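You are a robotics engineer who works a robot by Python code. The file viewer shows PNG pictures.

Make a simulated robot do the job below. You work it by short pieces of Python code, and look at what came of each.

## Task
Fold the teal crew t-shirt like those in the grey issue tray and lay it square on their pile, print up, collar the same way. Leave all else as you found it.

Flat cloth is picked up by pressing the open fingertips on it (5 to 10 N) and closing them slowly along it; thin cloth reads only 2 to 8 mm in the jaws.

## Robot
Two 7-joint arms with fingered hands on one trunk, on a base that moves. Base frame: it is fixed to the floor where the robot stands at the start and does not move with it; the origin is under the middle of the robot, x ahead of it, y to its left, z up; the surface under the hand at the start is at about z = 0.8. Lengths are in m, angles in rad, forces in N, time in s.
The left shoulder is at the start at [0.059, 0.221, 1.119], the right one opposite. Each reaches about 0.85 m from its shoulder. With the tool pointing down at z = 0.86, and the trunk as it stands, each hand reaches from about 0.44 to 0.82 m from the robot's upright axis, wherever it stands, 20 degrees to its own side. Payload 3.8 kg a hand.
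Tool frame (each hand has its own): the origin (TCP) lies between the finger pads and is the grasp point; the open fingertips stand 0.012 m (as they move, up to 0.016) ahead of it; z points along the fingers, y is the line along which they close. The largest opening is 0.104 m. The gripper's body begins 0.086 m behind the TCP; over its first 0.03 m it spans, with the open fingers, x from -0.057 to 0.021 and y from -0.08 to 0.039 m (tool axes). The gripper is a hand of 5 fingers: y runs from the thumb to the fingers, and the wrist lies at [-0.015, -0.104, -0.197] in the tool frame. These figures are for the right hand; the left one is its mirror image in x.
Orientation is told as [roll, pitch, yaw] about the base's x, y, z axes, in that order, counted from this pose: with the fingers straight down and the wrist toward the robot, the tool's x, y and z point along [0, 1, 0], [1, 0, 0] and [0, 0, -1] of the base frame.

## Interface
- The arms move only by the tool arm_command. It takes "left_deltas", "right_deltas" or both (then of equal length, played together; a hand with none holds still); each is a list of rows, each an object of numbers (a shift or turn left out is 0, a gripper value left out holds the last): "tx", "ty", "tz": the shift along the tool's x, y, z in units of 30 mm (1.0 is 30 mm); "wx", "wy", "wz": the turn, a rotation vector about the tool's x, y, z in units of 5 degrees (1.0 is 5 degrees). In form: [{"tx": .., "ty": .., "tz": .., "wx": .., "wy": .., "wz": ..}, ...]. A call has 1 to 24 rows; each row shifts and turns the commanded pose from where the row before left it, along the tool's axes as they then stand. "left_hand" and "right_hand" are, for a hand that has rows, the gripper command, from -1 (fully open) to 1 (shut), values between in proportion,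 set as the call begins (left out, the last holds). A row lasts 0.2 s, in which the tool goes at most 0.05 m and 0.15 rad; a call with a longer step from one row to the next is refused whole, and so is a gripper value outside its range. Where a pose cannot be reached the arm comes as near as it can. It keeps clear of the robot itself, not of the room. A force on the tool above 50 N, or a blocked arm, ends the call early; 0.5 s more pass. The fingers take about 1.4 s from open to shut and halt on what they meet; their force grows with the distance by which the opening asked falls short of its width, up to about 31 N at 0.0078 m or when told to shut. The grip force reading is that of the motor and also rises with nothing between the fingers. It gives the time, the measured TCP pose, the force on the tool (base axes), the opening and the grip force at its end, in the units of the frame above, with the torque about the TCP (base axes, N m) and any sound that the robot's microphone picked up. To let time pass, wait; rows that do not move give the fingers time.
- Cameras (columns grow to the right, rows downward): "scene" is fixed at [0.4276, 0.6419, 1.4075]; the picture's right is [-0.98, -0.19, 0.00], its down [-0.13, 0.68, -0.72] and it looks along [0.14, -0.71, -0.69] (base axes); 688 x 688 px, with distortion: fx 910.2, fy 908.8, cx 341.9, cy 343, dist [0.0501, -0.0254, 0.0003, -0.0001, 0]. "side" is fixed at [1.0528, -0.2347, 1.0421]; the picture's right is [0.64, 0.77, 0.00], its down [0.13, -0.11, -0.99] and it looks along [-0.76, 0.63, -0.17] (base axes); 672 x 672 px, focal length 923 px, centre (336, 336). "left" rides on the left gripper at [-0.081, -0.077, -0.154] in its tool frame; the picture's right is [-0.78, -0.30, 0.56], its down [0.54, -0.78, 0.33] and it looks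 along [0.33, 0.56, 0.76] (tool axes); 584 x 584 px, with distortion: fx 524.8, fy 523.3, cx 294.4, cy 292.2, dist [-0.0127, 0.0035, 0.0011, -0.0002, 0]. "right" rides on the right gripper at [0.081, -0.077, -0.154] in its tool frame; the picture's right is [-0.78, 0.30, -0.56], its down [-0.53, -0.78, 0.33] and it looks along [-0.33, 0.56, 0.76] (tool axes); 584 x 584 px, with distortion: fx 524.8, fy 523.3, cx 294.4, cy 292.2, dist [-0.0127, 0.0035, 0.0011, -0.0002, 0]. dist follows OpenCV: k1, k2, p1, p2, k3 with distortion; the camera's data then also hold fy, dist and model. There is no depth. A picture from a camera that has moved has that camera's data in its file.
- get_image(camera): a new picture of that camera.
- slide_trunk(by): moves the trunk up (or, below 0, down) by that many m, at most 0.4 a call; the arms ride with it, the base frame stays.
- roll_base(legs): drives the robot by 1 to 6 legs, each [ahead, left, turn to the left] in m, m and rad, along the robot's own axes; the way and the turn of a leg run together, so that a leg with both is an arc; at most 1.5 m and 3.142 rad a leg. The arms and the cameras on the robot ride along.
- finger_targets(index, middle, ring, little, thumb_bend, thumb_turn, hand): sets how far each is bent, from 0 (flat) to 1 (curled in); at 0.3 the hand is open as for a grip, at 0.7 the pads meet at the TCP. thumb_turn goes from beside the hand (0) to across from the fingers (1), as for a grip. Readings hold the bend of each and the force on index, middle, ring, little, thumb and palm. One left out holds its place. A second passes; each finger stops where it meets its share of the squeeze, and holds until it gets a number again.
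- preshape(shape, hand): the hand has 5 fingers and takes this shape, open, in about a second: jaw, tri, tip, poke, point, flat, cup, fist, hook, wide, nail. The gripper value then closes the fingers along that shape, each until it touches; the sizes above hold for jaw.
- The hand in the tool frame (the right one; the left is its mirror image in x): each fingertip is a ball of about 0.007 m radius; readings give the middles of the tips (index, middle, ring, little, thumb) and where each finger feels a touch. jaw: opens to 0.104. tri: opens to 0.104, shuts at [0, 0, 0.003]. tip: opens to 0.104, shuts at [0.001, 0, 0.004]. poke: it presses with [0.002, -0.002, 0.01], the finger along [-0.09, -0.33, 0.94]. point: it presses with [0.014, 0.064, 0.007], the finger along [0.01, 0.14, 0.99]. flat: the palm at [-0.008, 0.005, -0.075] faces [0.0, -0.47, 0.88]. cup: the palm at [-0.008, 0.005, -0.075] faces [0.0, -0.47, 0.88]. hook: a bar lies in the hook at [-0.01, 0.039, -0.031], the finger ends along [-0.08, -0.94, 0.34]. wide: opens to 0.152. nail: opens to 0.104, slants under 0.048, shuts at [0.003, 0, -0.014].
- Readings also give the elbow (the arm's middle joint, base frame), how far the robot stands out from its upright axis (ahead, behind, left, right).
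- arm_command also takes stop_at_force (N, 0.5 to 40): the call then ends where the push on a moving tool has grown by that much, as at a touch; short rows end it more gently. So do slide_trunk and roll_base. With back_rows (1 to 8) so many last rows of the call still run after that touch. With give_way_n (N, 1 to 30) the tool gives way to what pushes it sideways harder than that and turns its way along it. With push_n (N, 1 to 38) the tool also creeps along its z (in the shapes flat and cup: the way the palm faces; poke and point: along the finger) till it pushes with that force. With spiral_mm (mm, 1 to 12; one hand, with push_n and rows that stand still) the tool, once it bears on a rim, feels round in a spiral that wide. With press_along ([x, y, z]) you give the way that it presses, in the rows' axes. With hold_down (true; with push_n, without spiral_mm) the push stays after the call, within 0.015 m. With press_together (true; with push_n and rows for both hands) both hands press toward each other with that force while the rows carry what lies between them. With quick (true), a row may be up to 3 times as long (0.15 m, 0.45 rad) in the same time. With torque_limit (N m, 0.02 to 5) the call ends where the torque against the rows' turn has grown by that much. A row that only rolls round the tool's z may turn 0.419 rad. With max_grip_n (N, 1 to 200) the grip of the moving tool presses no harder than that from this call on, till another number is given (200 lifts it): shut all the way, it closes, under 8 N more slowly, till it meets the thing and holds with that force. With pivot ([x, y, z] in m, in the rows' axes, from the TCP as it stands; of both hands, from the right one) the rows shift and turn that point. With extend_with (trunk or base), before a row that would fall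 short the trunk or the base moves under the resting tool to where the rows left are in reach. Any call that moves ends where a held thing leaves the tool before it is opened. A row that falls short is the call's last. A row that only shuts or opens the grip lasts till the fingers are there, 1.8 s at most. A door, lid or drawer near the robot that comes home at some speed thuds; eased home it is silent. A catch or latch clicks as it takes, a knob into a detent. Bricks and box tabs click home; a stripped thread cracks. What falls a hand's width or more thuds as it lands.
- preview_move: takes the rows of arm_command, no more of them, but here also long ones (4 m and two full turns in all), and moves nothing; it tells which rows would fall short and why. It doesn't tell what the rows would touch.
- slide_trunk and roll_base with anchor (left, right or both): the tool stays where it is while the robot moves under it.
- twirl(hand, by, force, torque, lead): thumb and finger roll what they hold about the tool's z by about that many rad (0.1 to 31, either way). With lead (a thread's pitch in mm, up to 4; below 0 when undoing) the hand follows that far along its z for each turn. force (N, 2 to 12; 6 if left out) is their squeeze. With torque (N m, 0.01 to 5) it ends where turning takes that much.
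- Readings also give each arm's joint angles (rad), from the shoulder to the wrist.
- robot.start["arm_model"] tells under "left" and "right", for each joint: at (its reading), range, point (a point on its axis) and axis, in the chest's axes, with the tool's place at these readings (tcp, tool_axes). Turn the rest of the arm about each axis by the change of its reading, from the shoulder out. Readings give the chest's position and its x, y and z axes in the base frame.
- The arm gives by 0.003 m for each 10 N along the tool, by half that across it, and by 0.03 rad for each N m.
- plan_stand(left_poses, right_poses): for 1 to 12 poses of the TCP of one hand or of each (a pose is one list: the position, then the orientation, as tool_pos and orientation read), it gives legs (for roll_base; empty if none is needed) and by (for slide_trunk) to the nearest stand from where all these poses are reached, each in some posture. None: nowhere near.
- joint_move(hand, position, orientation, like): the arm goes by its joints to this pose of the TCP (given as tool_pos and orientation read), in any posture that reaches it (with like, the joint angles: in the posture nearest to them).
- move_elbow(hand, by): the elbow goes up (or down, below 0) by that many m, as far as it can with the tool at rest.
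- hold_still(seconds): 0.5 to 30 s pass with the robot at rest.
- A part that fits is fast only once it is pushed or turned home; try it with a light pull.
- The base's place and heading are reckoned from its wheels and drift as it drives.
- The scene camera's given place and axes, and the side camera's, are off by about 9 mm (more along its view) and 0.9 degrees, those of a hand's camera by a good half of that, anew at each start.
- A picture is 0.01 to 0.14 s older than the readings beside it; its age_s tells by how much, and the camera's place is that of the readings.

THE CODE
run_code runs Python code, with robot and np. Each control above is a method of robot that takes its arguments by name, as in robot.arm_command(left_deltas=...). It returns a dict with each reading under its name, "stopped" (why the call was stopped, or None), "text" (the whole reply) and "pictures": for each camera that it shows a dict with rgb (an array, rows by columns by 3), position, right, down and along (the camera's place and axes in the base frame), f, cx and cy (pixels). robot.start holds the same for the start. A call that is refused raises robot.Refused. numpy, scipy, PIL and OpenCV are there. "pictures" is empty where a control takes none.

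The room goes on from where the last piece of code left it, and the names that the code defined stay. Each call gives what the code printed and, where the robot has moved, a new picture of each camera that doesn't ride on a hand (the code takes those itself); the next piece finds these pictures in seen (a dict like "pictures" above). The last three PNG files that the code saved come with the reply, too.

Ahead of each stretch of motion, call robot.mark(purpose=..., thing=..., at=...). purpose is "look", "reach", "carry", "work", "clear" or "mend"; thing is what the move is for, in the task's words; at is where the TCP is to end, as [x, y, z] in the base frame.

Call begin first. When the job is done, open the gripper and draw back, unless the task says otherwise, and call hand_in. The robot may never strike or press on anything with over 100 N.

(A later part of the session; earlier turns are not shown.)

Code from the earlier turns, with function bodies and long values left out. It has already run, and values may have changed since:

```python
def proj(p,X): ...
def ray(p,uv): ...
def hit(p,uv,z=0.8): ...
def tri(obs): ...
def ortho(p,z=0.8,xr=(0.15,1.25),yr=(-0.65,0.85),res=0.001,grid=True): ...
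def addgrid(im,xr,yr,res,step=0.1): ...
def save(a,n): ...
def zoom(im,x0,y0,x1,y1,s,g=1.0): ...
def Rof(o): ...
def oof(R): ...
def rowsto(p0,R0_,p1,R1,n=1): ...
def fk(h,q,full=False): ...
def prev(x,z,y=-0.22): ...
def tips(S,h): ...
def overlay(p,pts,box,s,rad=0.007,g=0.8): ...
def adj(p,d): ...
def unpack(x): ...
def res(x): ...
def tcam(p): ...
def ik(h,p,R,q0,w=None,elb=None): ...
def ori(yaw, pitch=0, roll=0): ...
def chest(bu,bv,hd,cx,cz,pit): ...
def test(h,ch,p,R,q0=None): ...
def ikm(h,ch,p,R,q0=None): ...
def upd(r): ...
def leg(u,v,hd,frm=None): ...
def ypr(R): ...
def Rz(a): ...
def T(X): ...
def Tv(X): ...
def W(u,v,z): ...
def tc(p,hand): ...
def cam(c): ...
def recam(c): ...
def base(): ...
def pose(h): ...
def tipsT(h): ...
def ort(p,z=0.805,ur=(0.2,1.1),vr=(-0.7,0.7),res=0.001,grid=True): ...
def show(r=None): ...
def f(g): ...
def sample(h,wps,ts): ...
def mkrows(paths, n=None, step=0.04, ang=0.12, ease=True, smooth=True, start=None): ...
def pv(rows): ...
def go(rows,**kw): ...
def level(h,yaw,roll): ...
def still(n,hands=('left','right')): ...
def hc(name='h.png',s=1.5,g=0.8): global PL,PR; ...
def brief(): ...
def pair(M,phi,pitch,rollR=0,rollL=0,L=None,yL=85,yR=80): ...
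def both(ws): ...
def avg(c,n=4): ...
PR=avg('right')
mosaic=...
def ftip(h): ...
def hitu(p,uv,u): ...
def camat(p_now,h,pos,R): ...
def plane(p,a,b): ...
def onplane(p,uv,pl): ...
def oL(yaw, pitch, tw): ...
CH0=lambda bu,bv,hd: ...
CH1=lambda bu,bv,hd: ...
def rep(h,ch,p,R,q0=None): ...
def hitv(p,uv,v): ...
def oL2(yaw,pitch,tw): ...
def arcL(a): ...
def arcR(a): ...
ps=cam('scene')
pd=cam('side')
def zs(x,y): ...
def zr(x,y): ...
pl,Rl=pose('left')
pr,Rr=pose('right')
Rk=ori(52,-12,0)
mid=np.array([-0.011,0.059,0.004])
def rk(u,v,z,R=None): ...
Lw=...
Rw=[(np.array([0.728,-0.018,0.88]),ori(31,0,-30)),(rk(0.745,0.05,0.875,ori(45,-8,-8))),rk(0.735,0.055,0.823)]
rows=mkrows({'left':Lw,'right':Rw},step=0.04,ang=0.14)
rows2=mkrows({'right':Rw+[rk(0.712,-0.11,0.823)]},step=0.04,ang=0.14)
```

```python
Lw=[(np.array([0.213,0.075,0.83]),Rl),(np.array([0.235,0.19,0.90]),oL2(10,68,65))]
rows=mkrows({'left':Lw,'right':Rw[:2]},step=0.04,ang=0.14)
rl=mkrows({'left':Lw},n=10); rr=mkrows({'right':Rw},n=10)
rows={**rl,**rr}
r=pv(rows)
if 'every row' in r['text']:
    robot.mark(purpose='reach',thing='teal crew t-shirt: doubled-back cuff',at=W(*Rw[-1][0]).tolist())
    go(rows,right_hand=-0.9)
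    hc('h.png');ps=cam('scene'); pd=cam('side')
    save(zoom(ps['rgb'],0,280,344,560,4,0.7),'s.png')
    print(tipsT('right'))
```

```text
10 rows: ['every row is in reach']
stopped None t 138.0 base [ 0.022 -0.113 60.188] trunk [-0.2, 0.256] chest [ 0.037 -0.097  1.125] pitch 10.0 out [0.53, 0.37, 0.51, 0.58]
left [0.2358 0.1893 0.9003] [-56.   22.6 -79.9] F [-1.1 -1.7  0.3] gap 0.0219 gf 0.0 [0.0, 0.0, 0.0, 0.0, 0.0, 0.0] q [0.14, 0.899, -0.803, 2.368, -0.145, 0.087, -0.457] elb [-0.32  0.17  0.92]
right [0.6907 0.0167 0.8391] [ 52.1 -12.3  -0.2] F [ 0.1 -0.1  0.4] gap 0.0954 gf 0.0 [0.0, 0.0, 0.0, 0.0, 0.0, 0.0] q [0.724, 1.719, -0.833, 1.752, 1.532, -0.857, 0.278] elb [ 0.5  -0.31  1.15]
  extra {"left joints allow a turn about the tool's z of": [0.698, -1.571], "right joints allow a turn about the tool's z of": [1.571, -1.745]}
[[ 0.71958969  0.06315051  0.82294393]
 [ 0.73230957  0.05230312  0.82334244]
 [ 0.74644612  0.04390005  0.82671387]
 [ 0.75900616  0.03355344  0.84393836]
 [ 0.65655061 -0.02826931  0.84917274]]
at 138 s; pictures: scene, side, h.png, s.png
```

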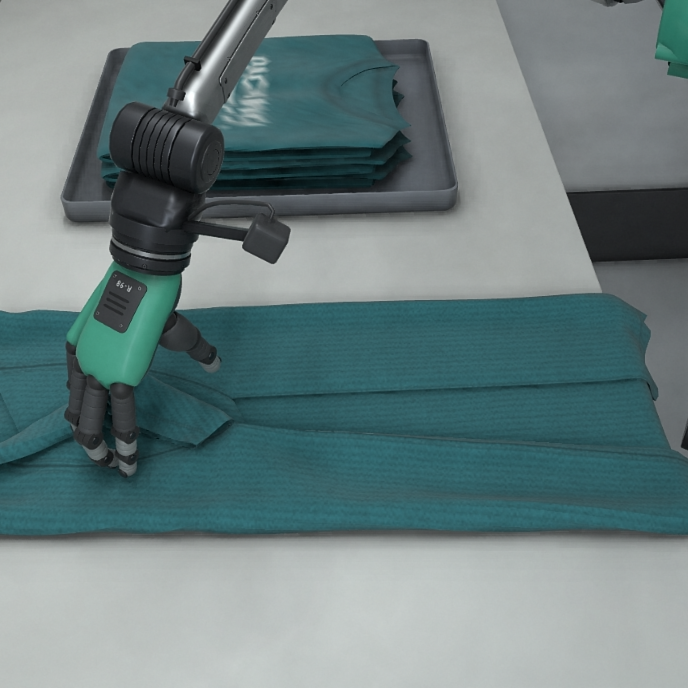

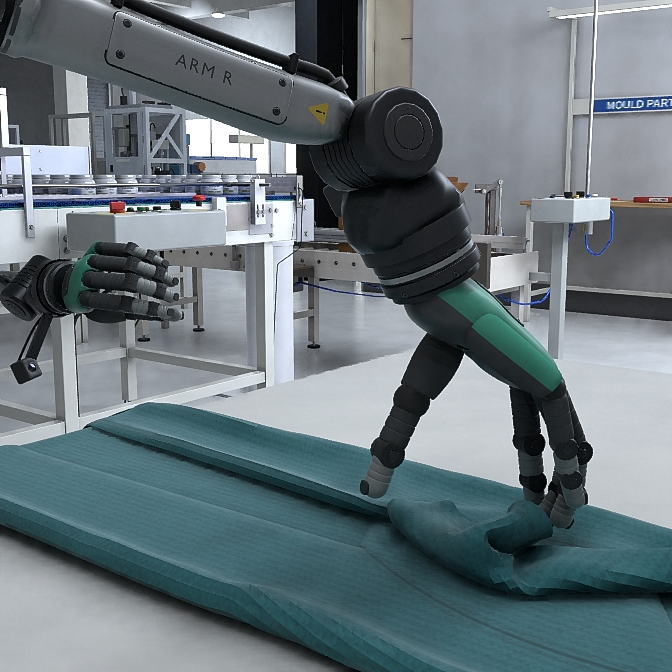

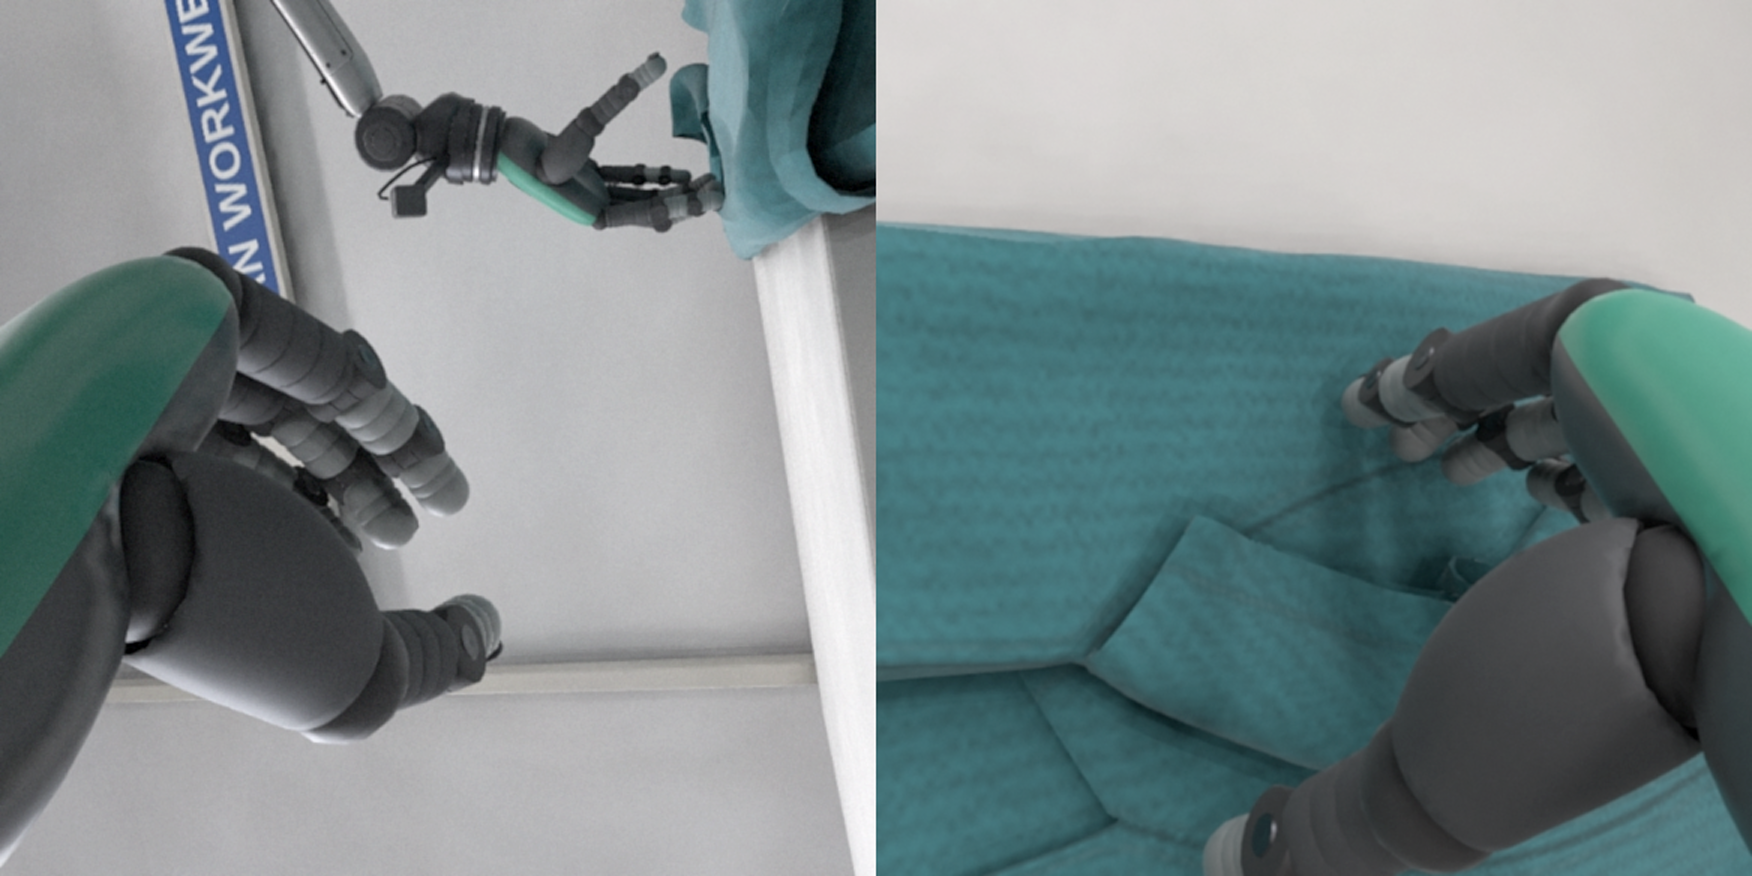

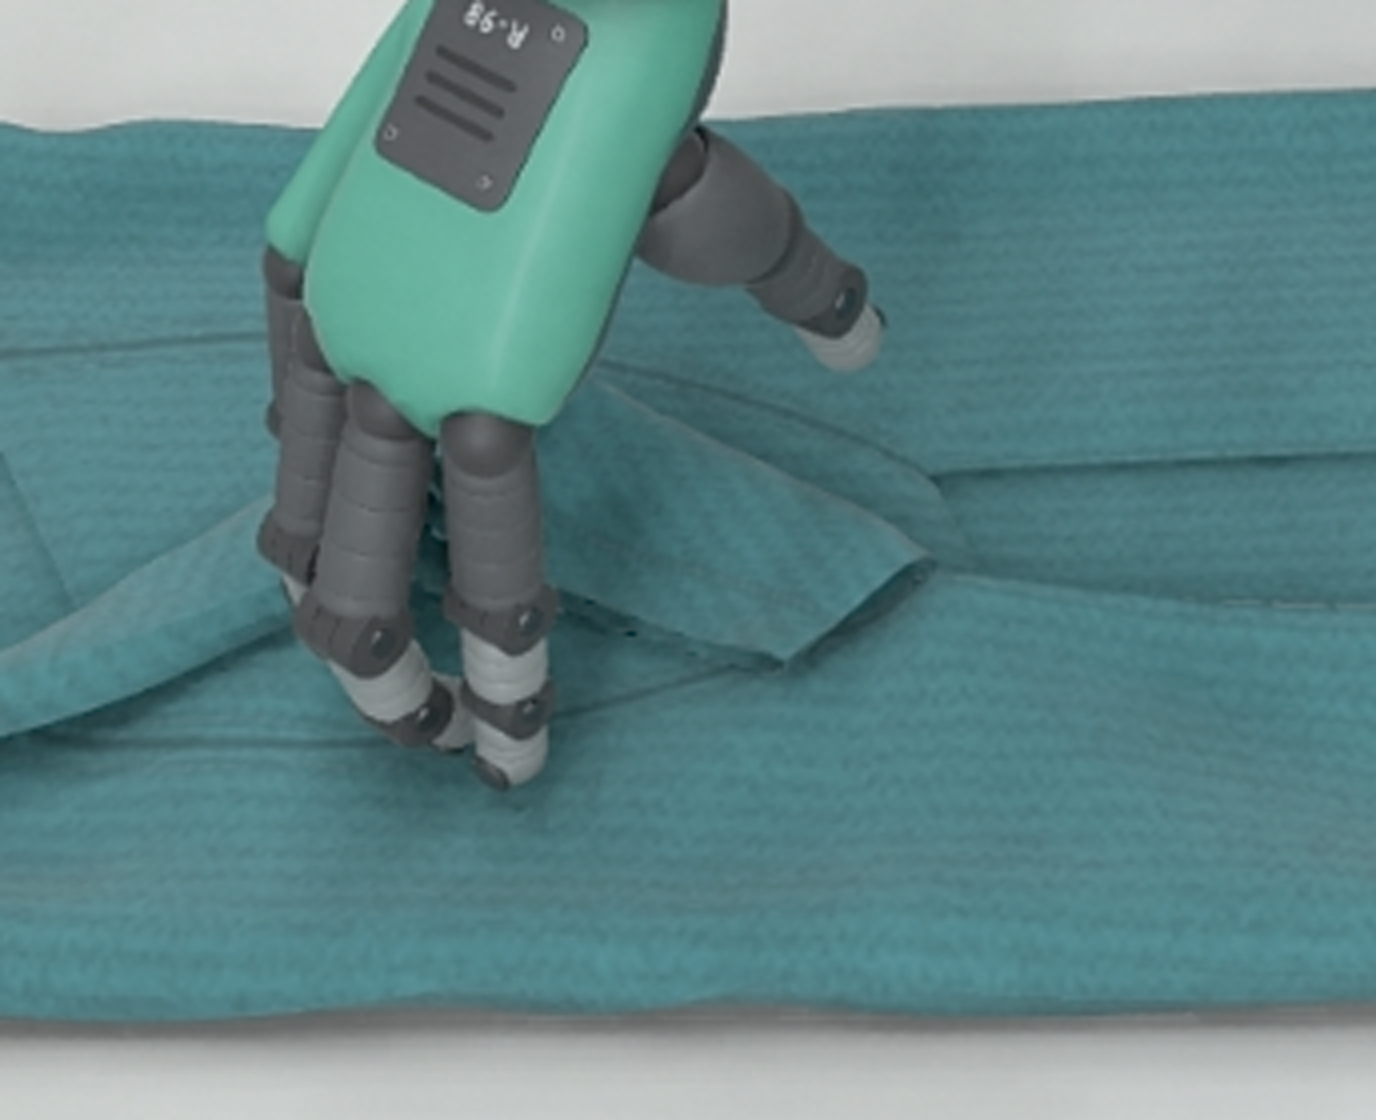

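```python
robot.mark(purpose='work',thing='teal crew t-shirt: smooth the sleeve flat',at=W(*rk(0.716,-0.11,0.825)[0]).tolist())
rows={**mkrows({'right':[rk(0.724,-0.05,0.824)]},n=8),**mkrows({'left':[(np.array([0.23,0.31,0.96]),oL2(28,48,32))]},n=8)}
r=pv(rows)
if 'every row' in r['text']:
    go(rows)
    hc('h.png');ps=cam('scene'); pd=cam('side')
    save(zoom(ps['rgb'],0,280,344,560,4,0.7),'s.png')
    print(tipsT('right'))
```

```text
8 rows: ['every row is in reach']
stopped None t 139.9 base [ 0.022 -0.113 60.188] trunk [-0.2, 0.256] chest [ 0.036 -0.097  1.126] pitch 9.9 out [0.5, 0.37, 0.4, 0.63]
left [0.2294 0.3107 0.9597] [ -2.   39.3 -42.9] F [-0.6 -1.2  0.4] gap 0.0219 gf 0.1 [0.1, 0.0, 0.0, 0.1, 0.0, 0.0] q [0.11, 0.417, -0.473, 2.489, 0.009, -0.733, -0.225] elb [-0.22  0.11  0.85]
right [ 0.6807 -0.0879  0.8405] [ 52.1 -12.   -0.1] F [0.  0.1 0.2] gap 0.0954 gf 0.0 [0.0, 0.1, 0.0, 0.0, 0.1, 0.1] q [0.792, 2.047, -1.141, 1.887, 1.838, -0.597, 0.002] elb [ 0.46 -0.35  1.22]
  extra {"left joints allow a turn about the tool's z of": [5.236, -0.349], "right joints allow a turn about the tool's z of": [1.92, -2.094]}
[[ 0.70962532 -0.0413681   0.82465928]
 [ 0.72262395 -0.05153232  0.82503905]
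 [ 0.73646994 -0.06062069  0.82850175]
 [ 0.74966603 -0.07009718  0.84550613]
 [ 0.64648923 -0.13290588  0.85023521]]
at 141 s; pictures: scene, side, h.png, s.png
```

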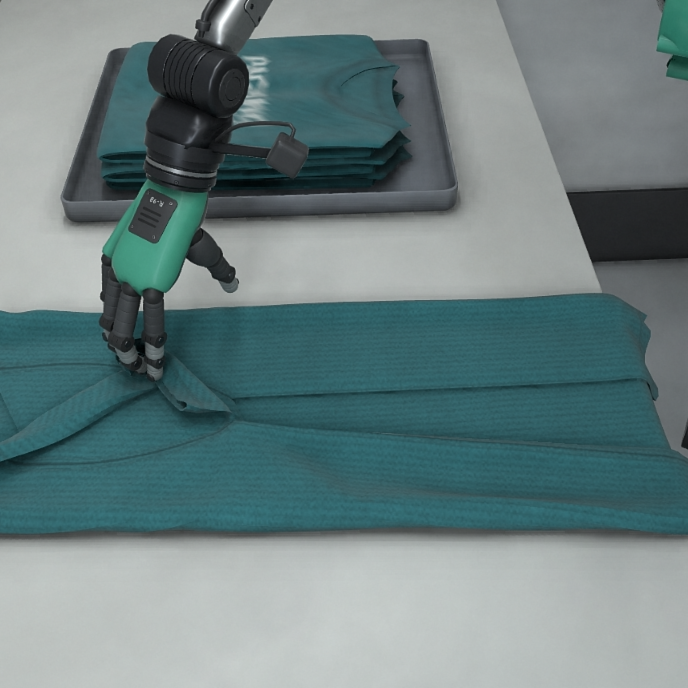

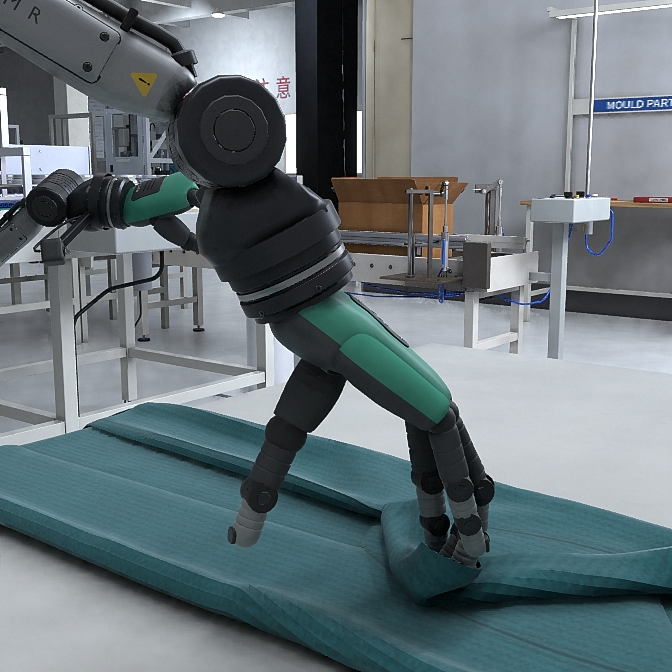

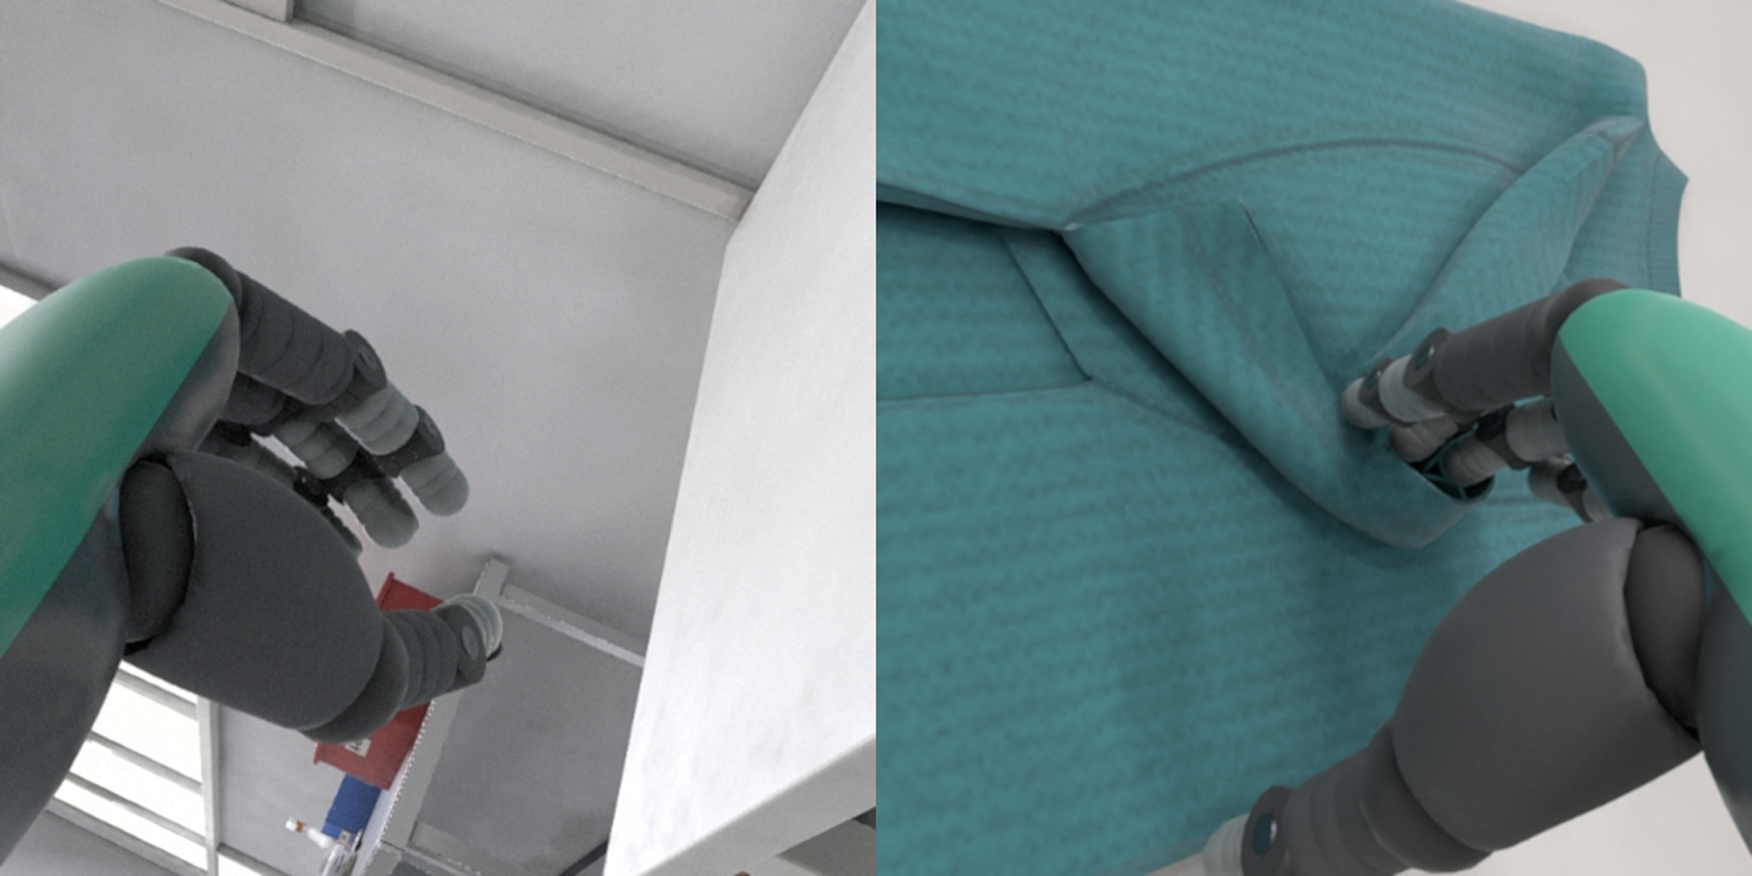

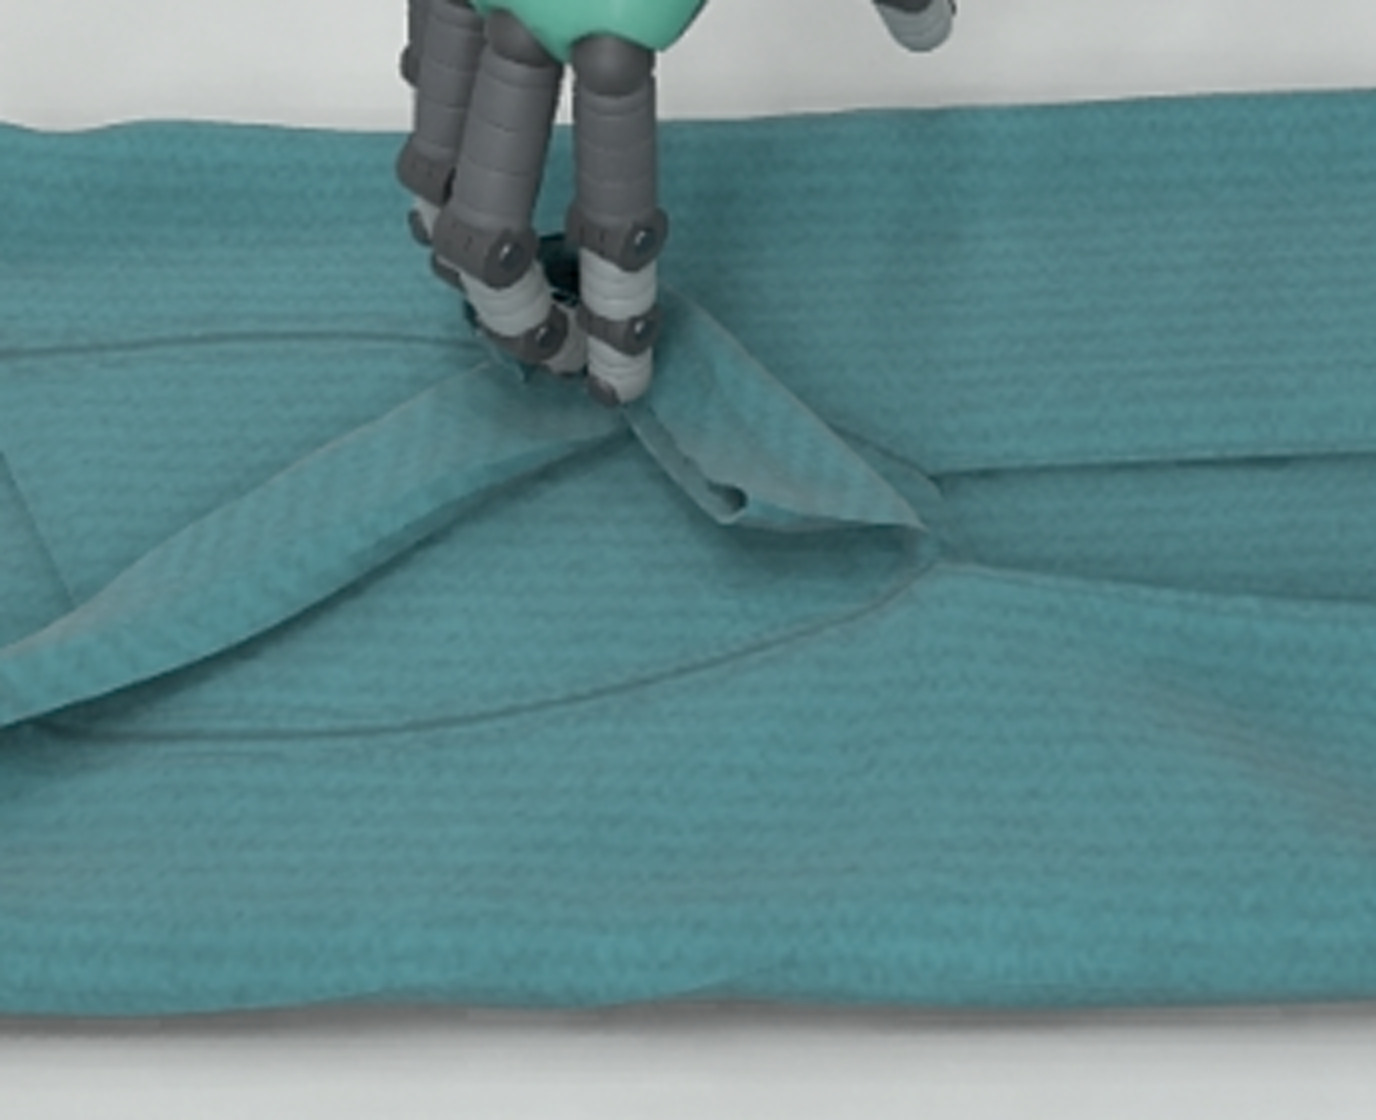

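```python
rows={**mkrows({'right':[rk(0.738,-0.105,0.826),rk(0.742,-0.125,0.834),rk(0.745,-0.135,0.885,ori(46,-8,0))]},n=10),**mkrows({'left':[(np.array([0.208,0.45,1.03]),ori(50,22,0))]},n=10)}
r=pv(rows)
if 'every row' in r['text']:
    go(rows)
    hc('h.png');ps=cam('scene'); pd=cam('side')
    save(zoom(ps['rgb'],0,280,344,560,4,0.7),'s.png')
    print(tipsT('right'))
```

```text
10 rows: ['every row is in reach']
stopped None t 143.1 base [ 0.022 -0.113 60.188] trunk [-0.2, 0.256] chest [ 0.036 -0.097  1.127] pitch 9.9 out [0.63, 0.37, 0.34, 0.68]
left [0.2086 0.4493 1.0303] [49.6 21.7  0. ] F [-0.3 -0.5  0.3] gap 0.0219 gf 0.1 [0.0, 0.0, 0.0, 0.0, 0.0, 0.1] q [0.824, 0.222, -0.278, 2.086, 0.248, -1.616, 0.264] elb [-0.09  0.25  0.91]
right [ 0.6964 -0.1681  0.8977] [46.1 -7.9  0.2] F [-0.   0.3  0.1] gap 0.0957 gf 0.2 [0.0, 0.0, 0.1, 0.0, 0.1, 0.0] q [0.972, 2.281, -1.297, 1.897, 2.073, -0.611, -0.241] elb [ 0.4  -0.39  1.24]
  extra {"left joints allow a turn about the tool's z of": [3.665, -1.396], "right joints allow a turn about the tool's z of": [0.349, -1.92]}
[[ 0.73071243 -0.12413598  0.88573668]
 [ 0.74257341 -0.13560448  0.88619566]
 [ 0.75522289 -0.14623953  0.88982696]
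 [ 0.76647341 -0.1578387   0.90691424]
 [ 0.65734629 -0.20972037  0.90340533]]
at 143 s; pictures: scene, side, h.png, s.png
```

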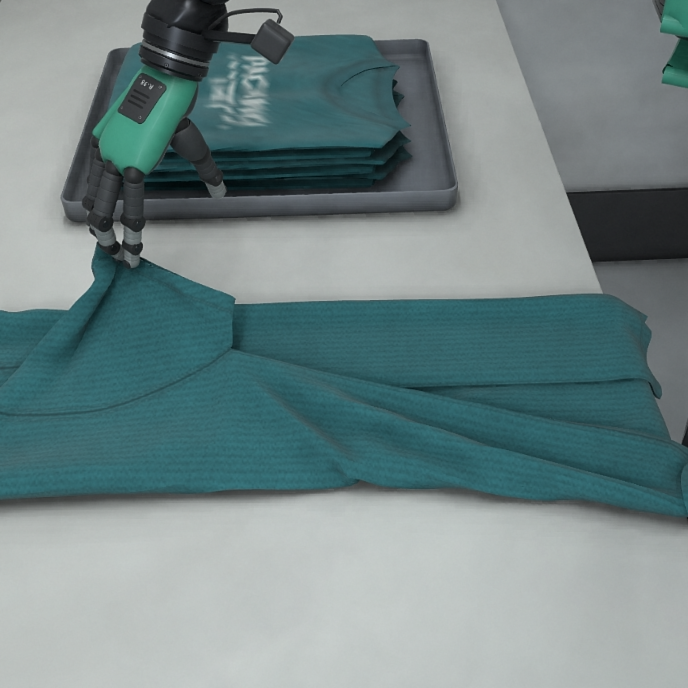

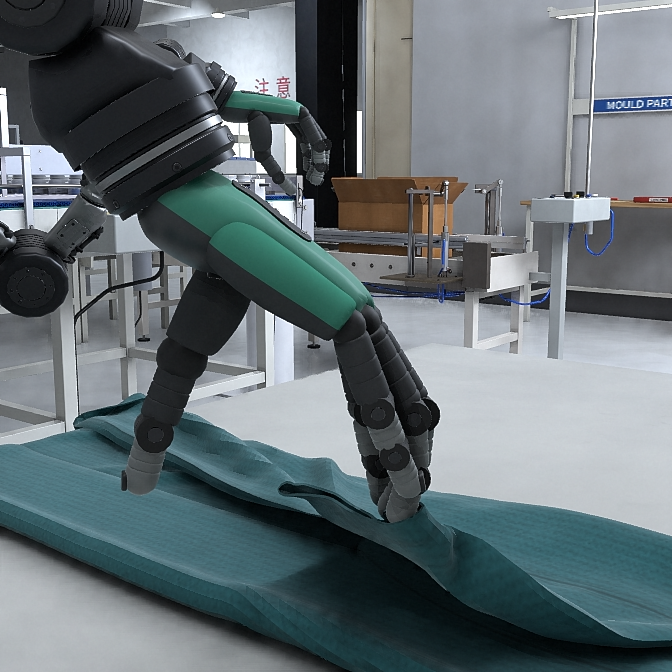

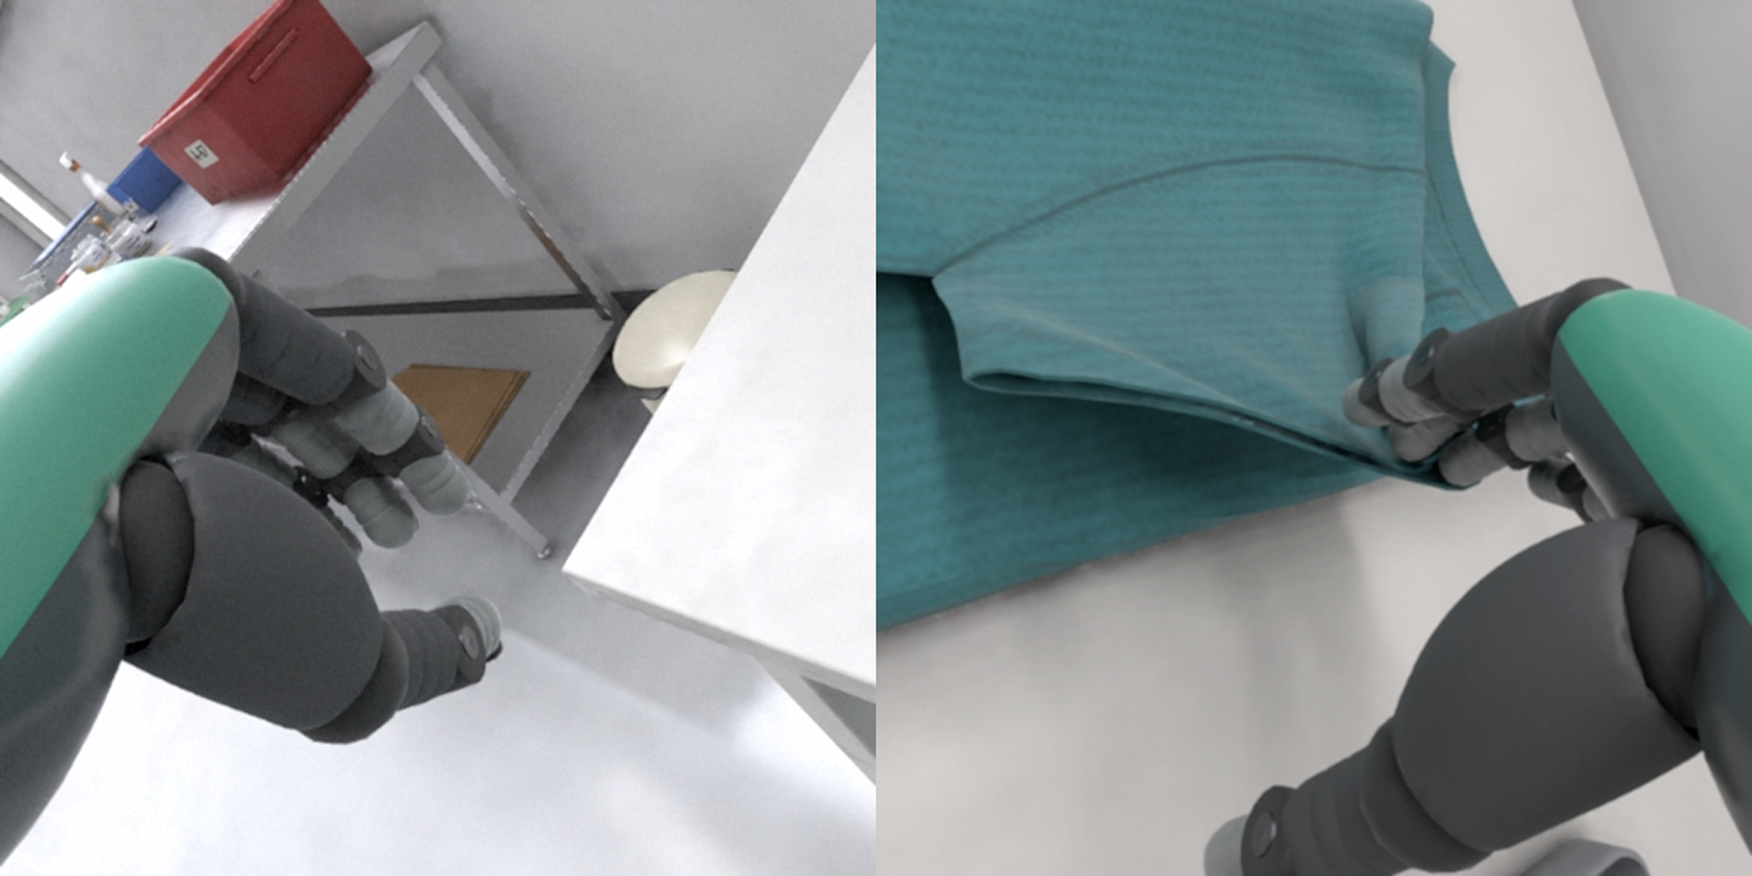

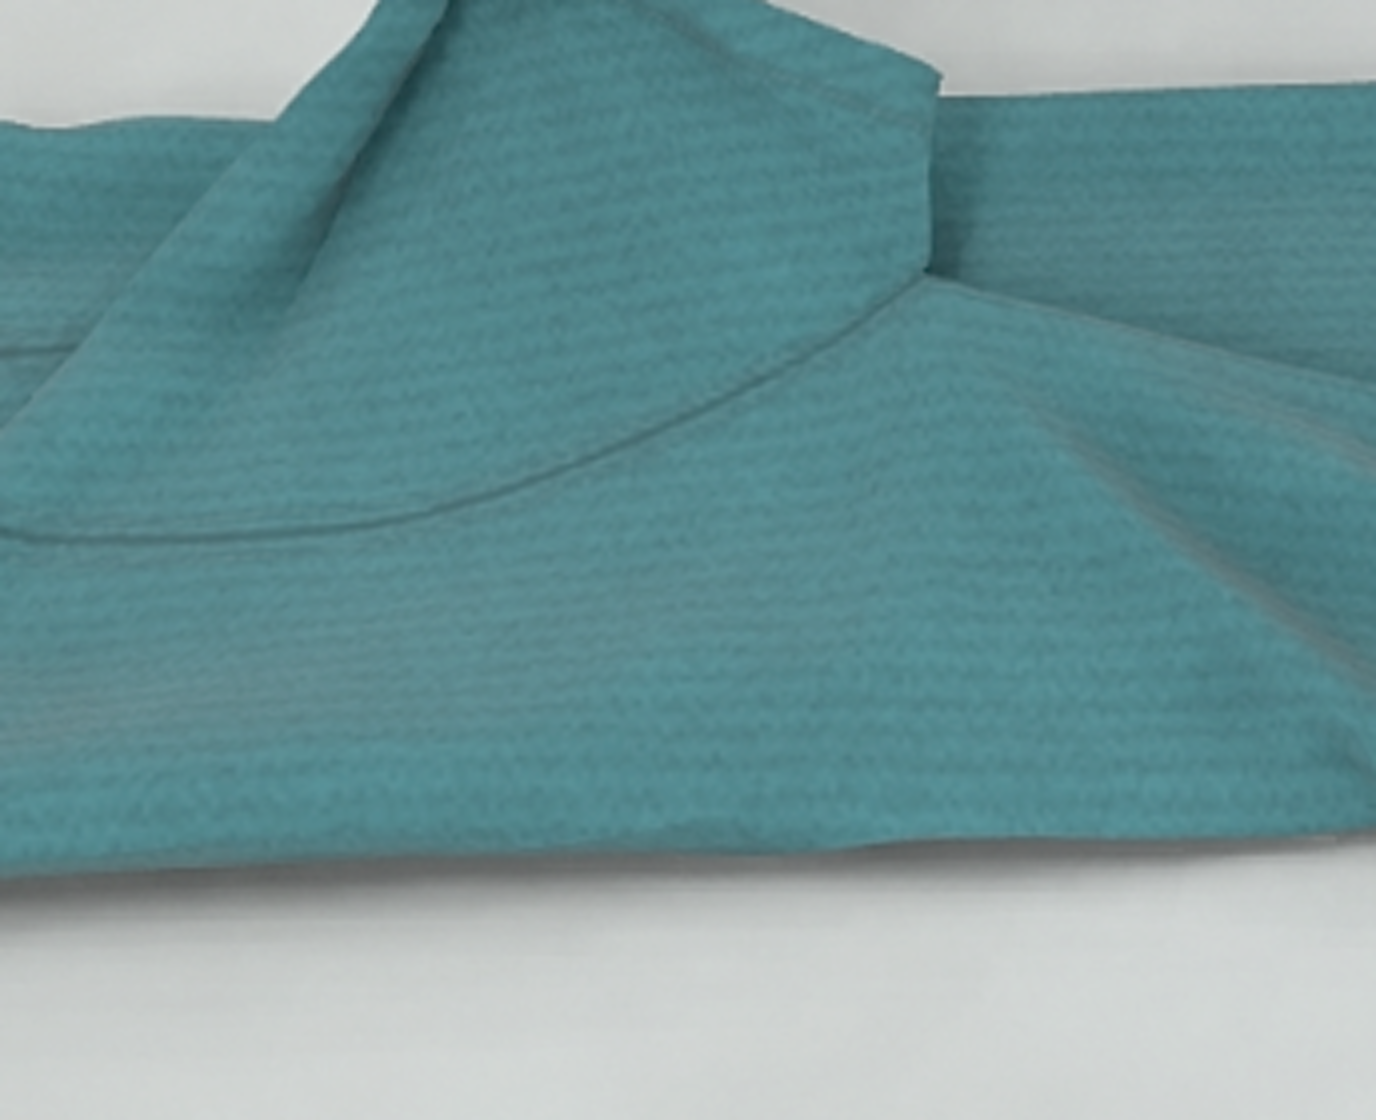

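```python
save(zoom(PR['rgb'],280,220,480,380,7,0.6),'h.png')
save(np.hstack([zoom(ps['rgb'],60,200,200,340,6,0.6),zoom(pd['rgb'],340,440,480,580,6,0.6)]),'s.png')
save(mosaic([ps,PR],z=0.81,vr=(-0.3,0.3),ur=(0.2,1.0)),'m.png')
show()
```

```text
stopped None t 143.1 base [ 0.022 -0.113 60.188] trunk [-0.2, 0.256] chest [ 0.036 -0.097  1.127] pitch 9.9 out [0.63, 0.37, 0.34, 0.68]
left [0.2086 0.4493 1.0303] [49.6 21.7  0. ] F [-0.3 -0.5  0.3] gap 0.0219 gf 0.1 [0.0, 0.0, 0.0, 0.0, 0.0, 0.1] q [0.824, 0.222, -0.278, 2.086, 0.248, -1.616, 0.264] elb [-0.09  0.25  0.91]
right [ 0.6964 -0.1681  0.8977] [46.1 -7.9  0.2] F [-0.   0.3  0.1] gap 0.0957 gf 0.2 [0.0, 0.0, 0.1, 0.0, 0.1, 0.0] q [0.972, 2.281, -1.297, 1.897, 2.073, -0.611, -0.241] elb [ 0.4  -0.39  1.24]
  extra {"left joints allow a turn about the tool's z of": [3.665, -1.396], "right joints allow a turn about the tool's z of": [0.349, -1.92]}
at 143 s; pictures: h.png, s.png, m.png
```

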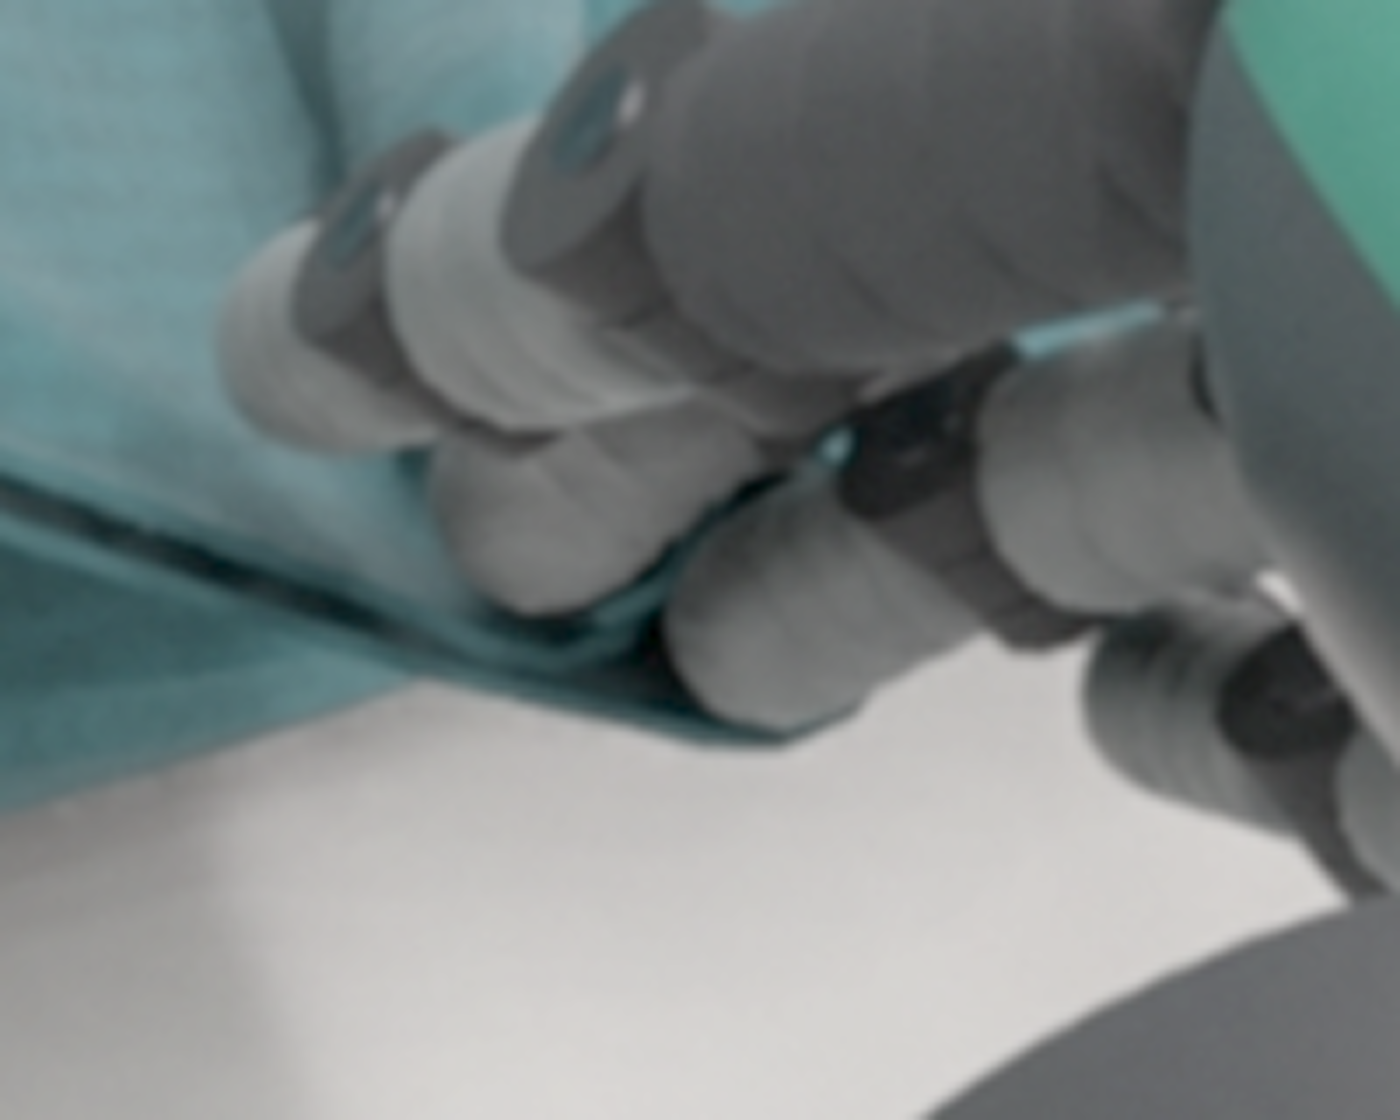

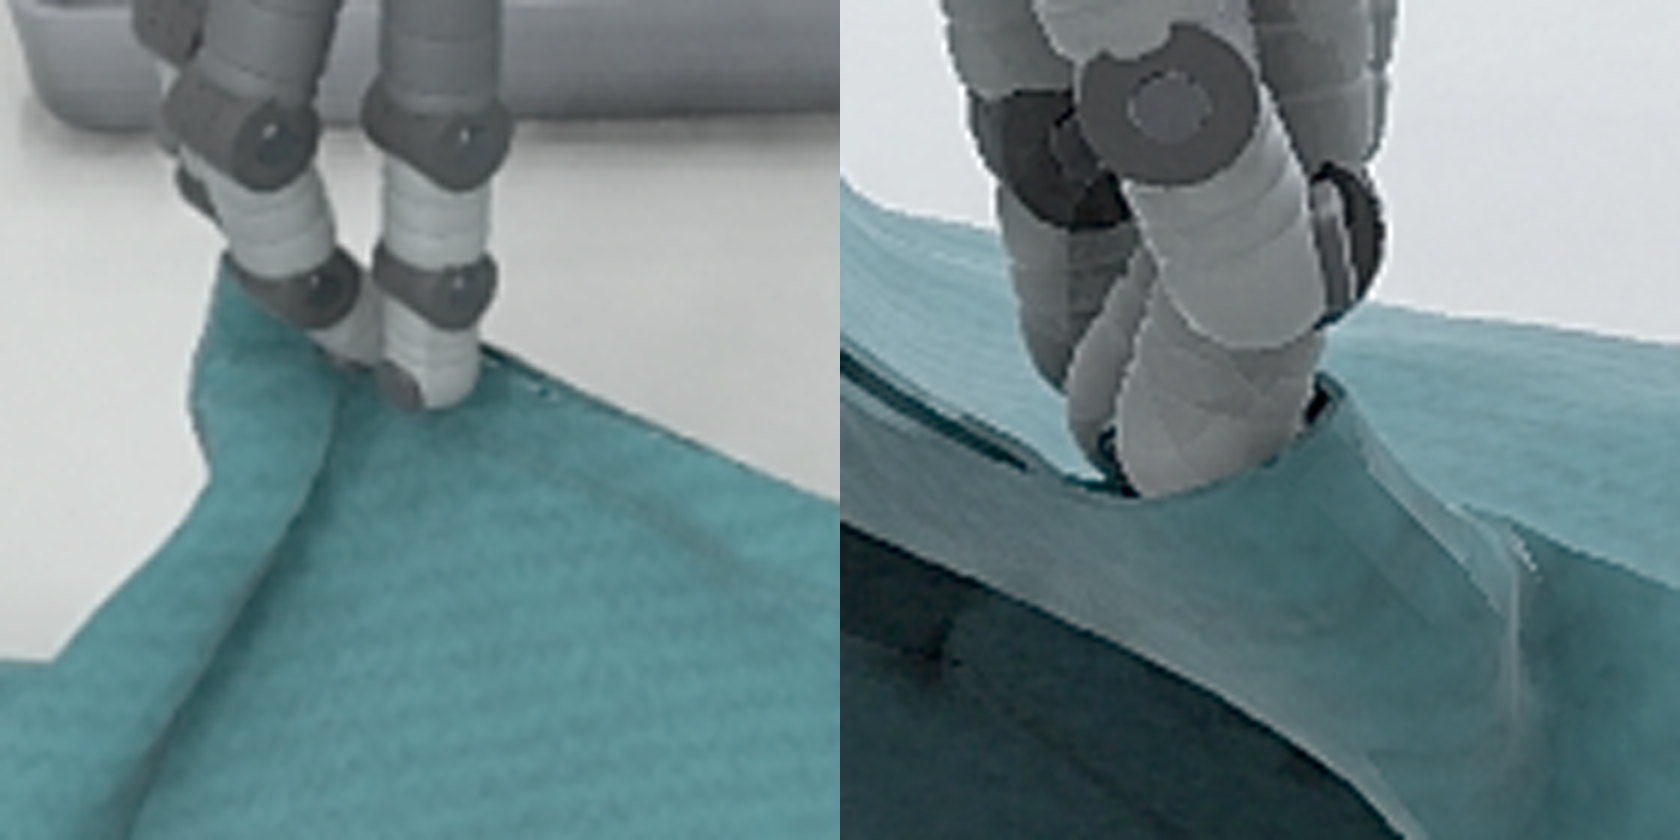

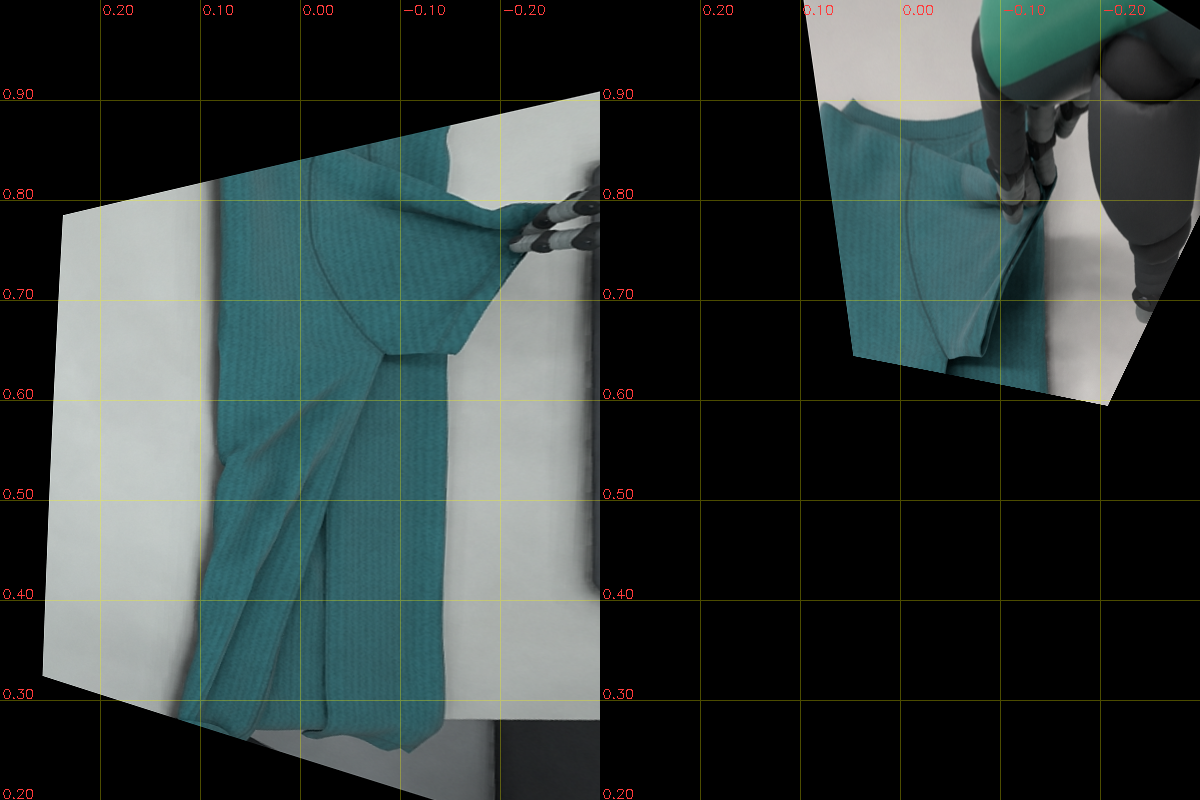

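```python
save(np.hstack([zoom(ps['rgb'],548,400,688,540,6,0.6),zoom(pd['rgb'],50,350,190,490,6,0.6)]),'s.png')
save(zoom(pd['rgb'],0,350,672,672,2.4,0.6),'d.png')
Rh=pose('right')[1]
wed=np.array([-0.0195,0.057,0.004])
def wk(u,v,z,R): return (np.array([u,v,z])-R@wed,R)
print(pose('right')[0]+Rh@wed)
up=[wk(0.75,-0.09,0.945,ori(46,-8,0)),wk(0.745,0.0,1.0,ori(46,-6,0)),wk(0.742,0.09,1.015,ori(46,-4,0)),wk(0.74,0.16,1.0,ori(46,-4,0))]
dn=[wk(0.742,0.09,0.985,ori(46,-4,0)),wk(0.742,0.01,0.945,ori(46,-6,0)),wk(0.742,-0.05,0.885,ori(46,-8,0)),wk(0.742,-0.078,0.835,ori(46,-8,0))]
r=pv(mkrows({'right':up+dn},step=0.04))
```

```text
[ 0.74924081 -0.14136797  0.88595493]
18 rows: ['every row is in reach']
at 143 s; pictures: scene, side, s.png, d.png
```

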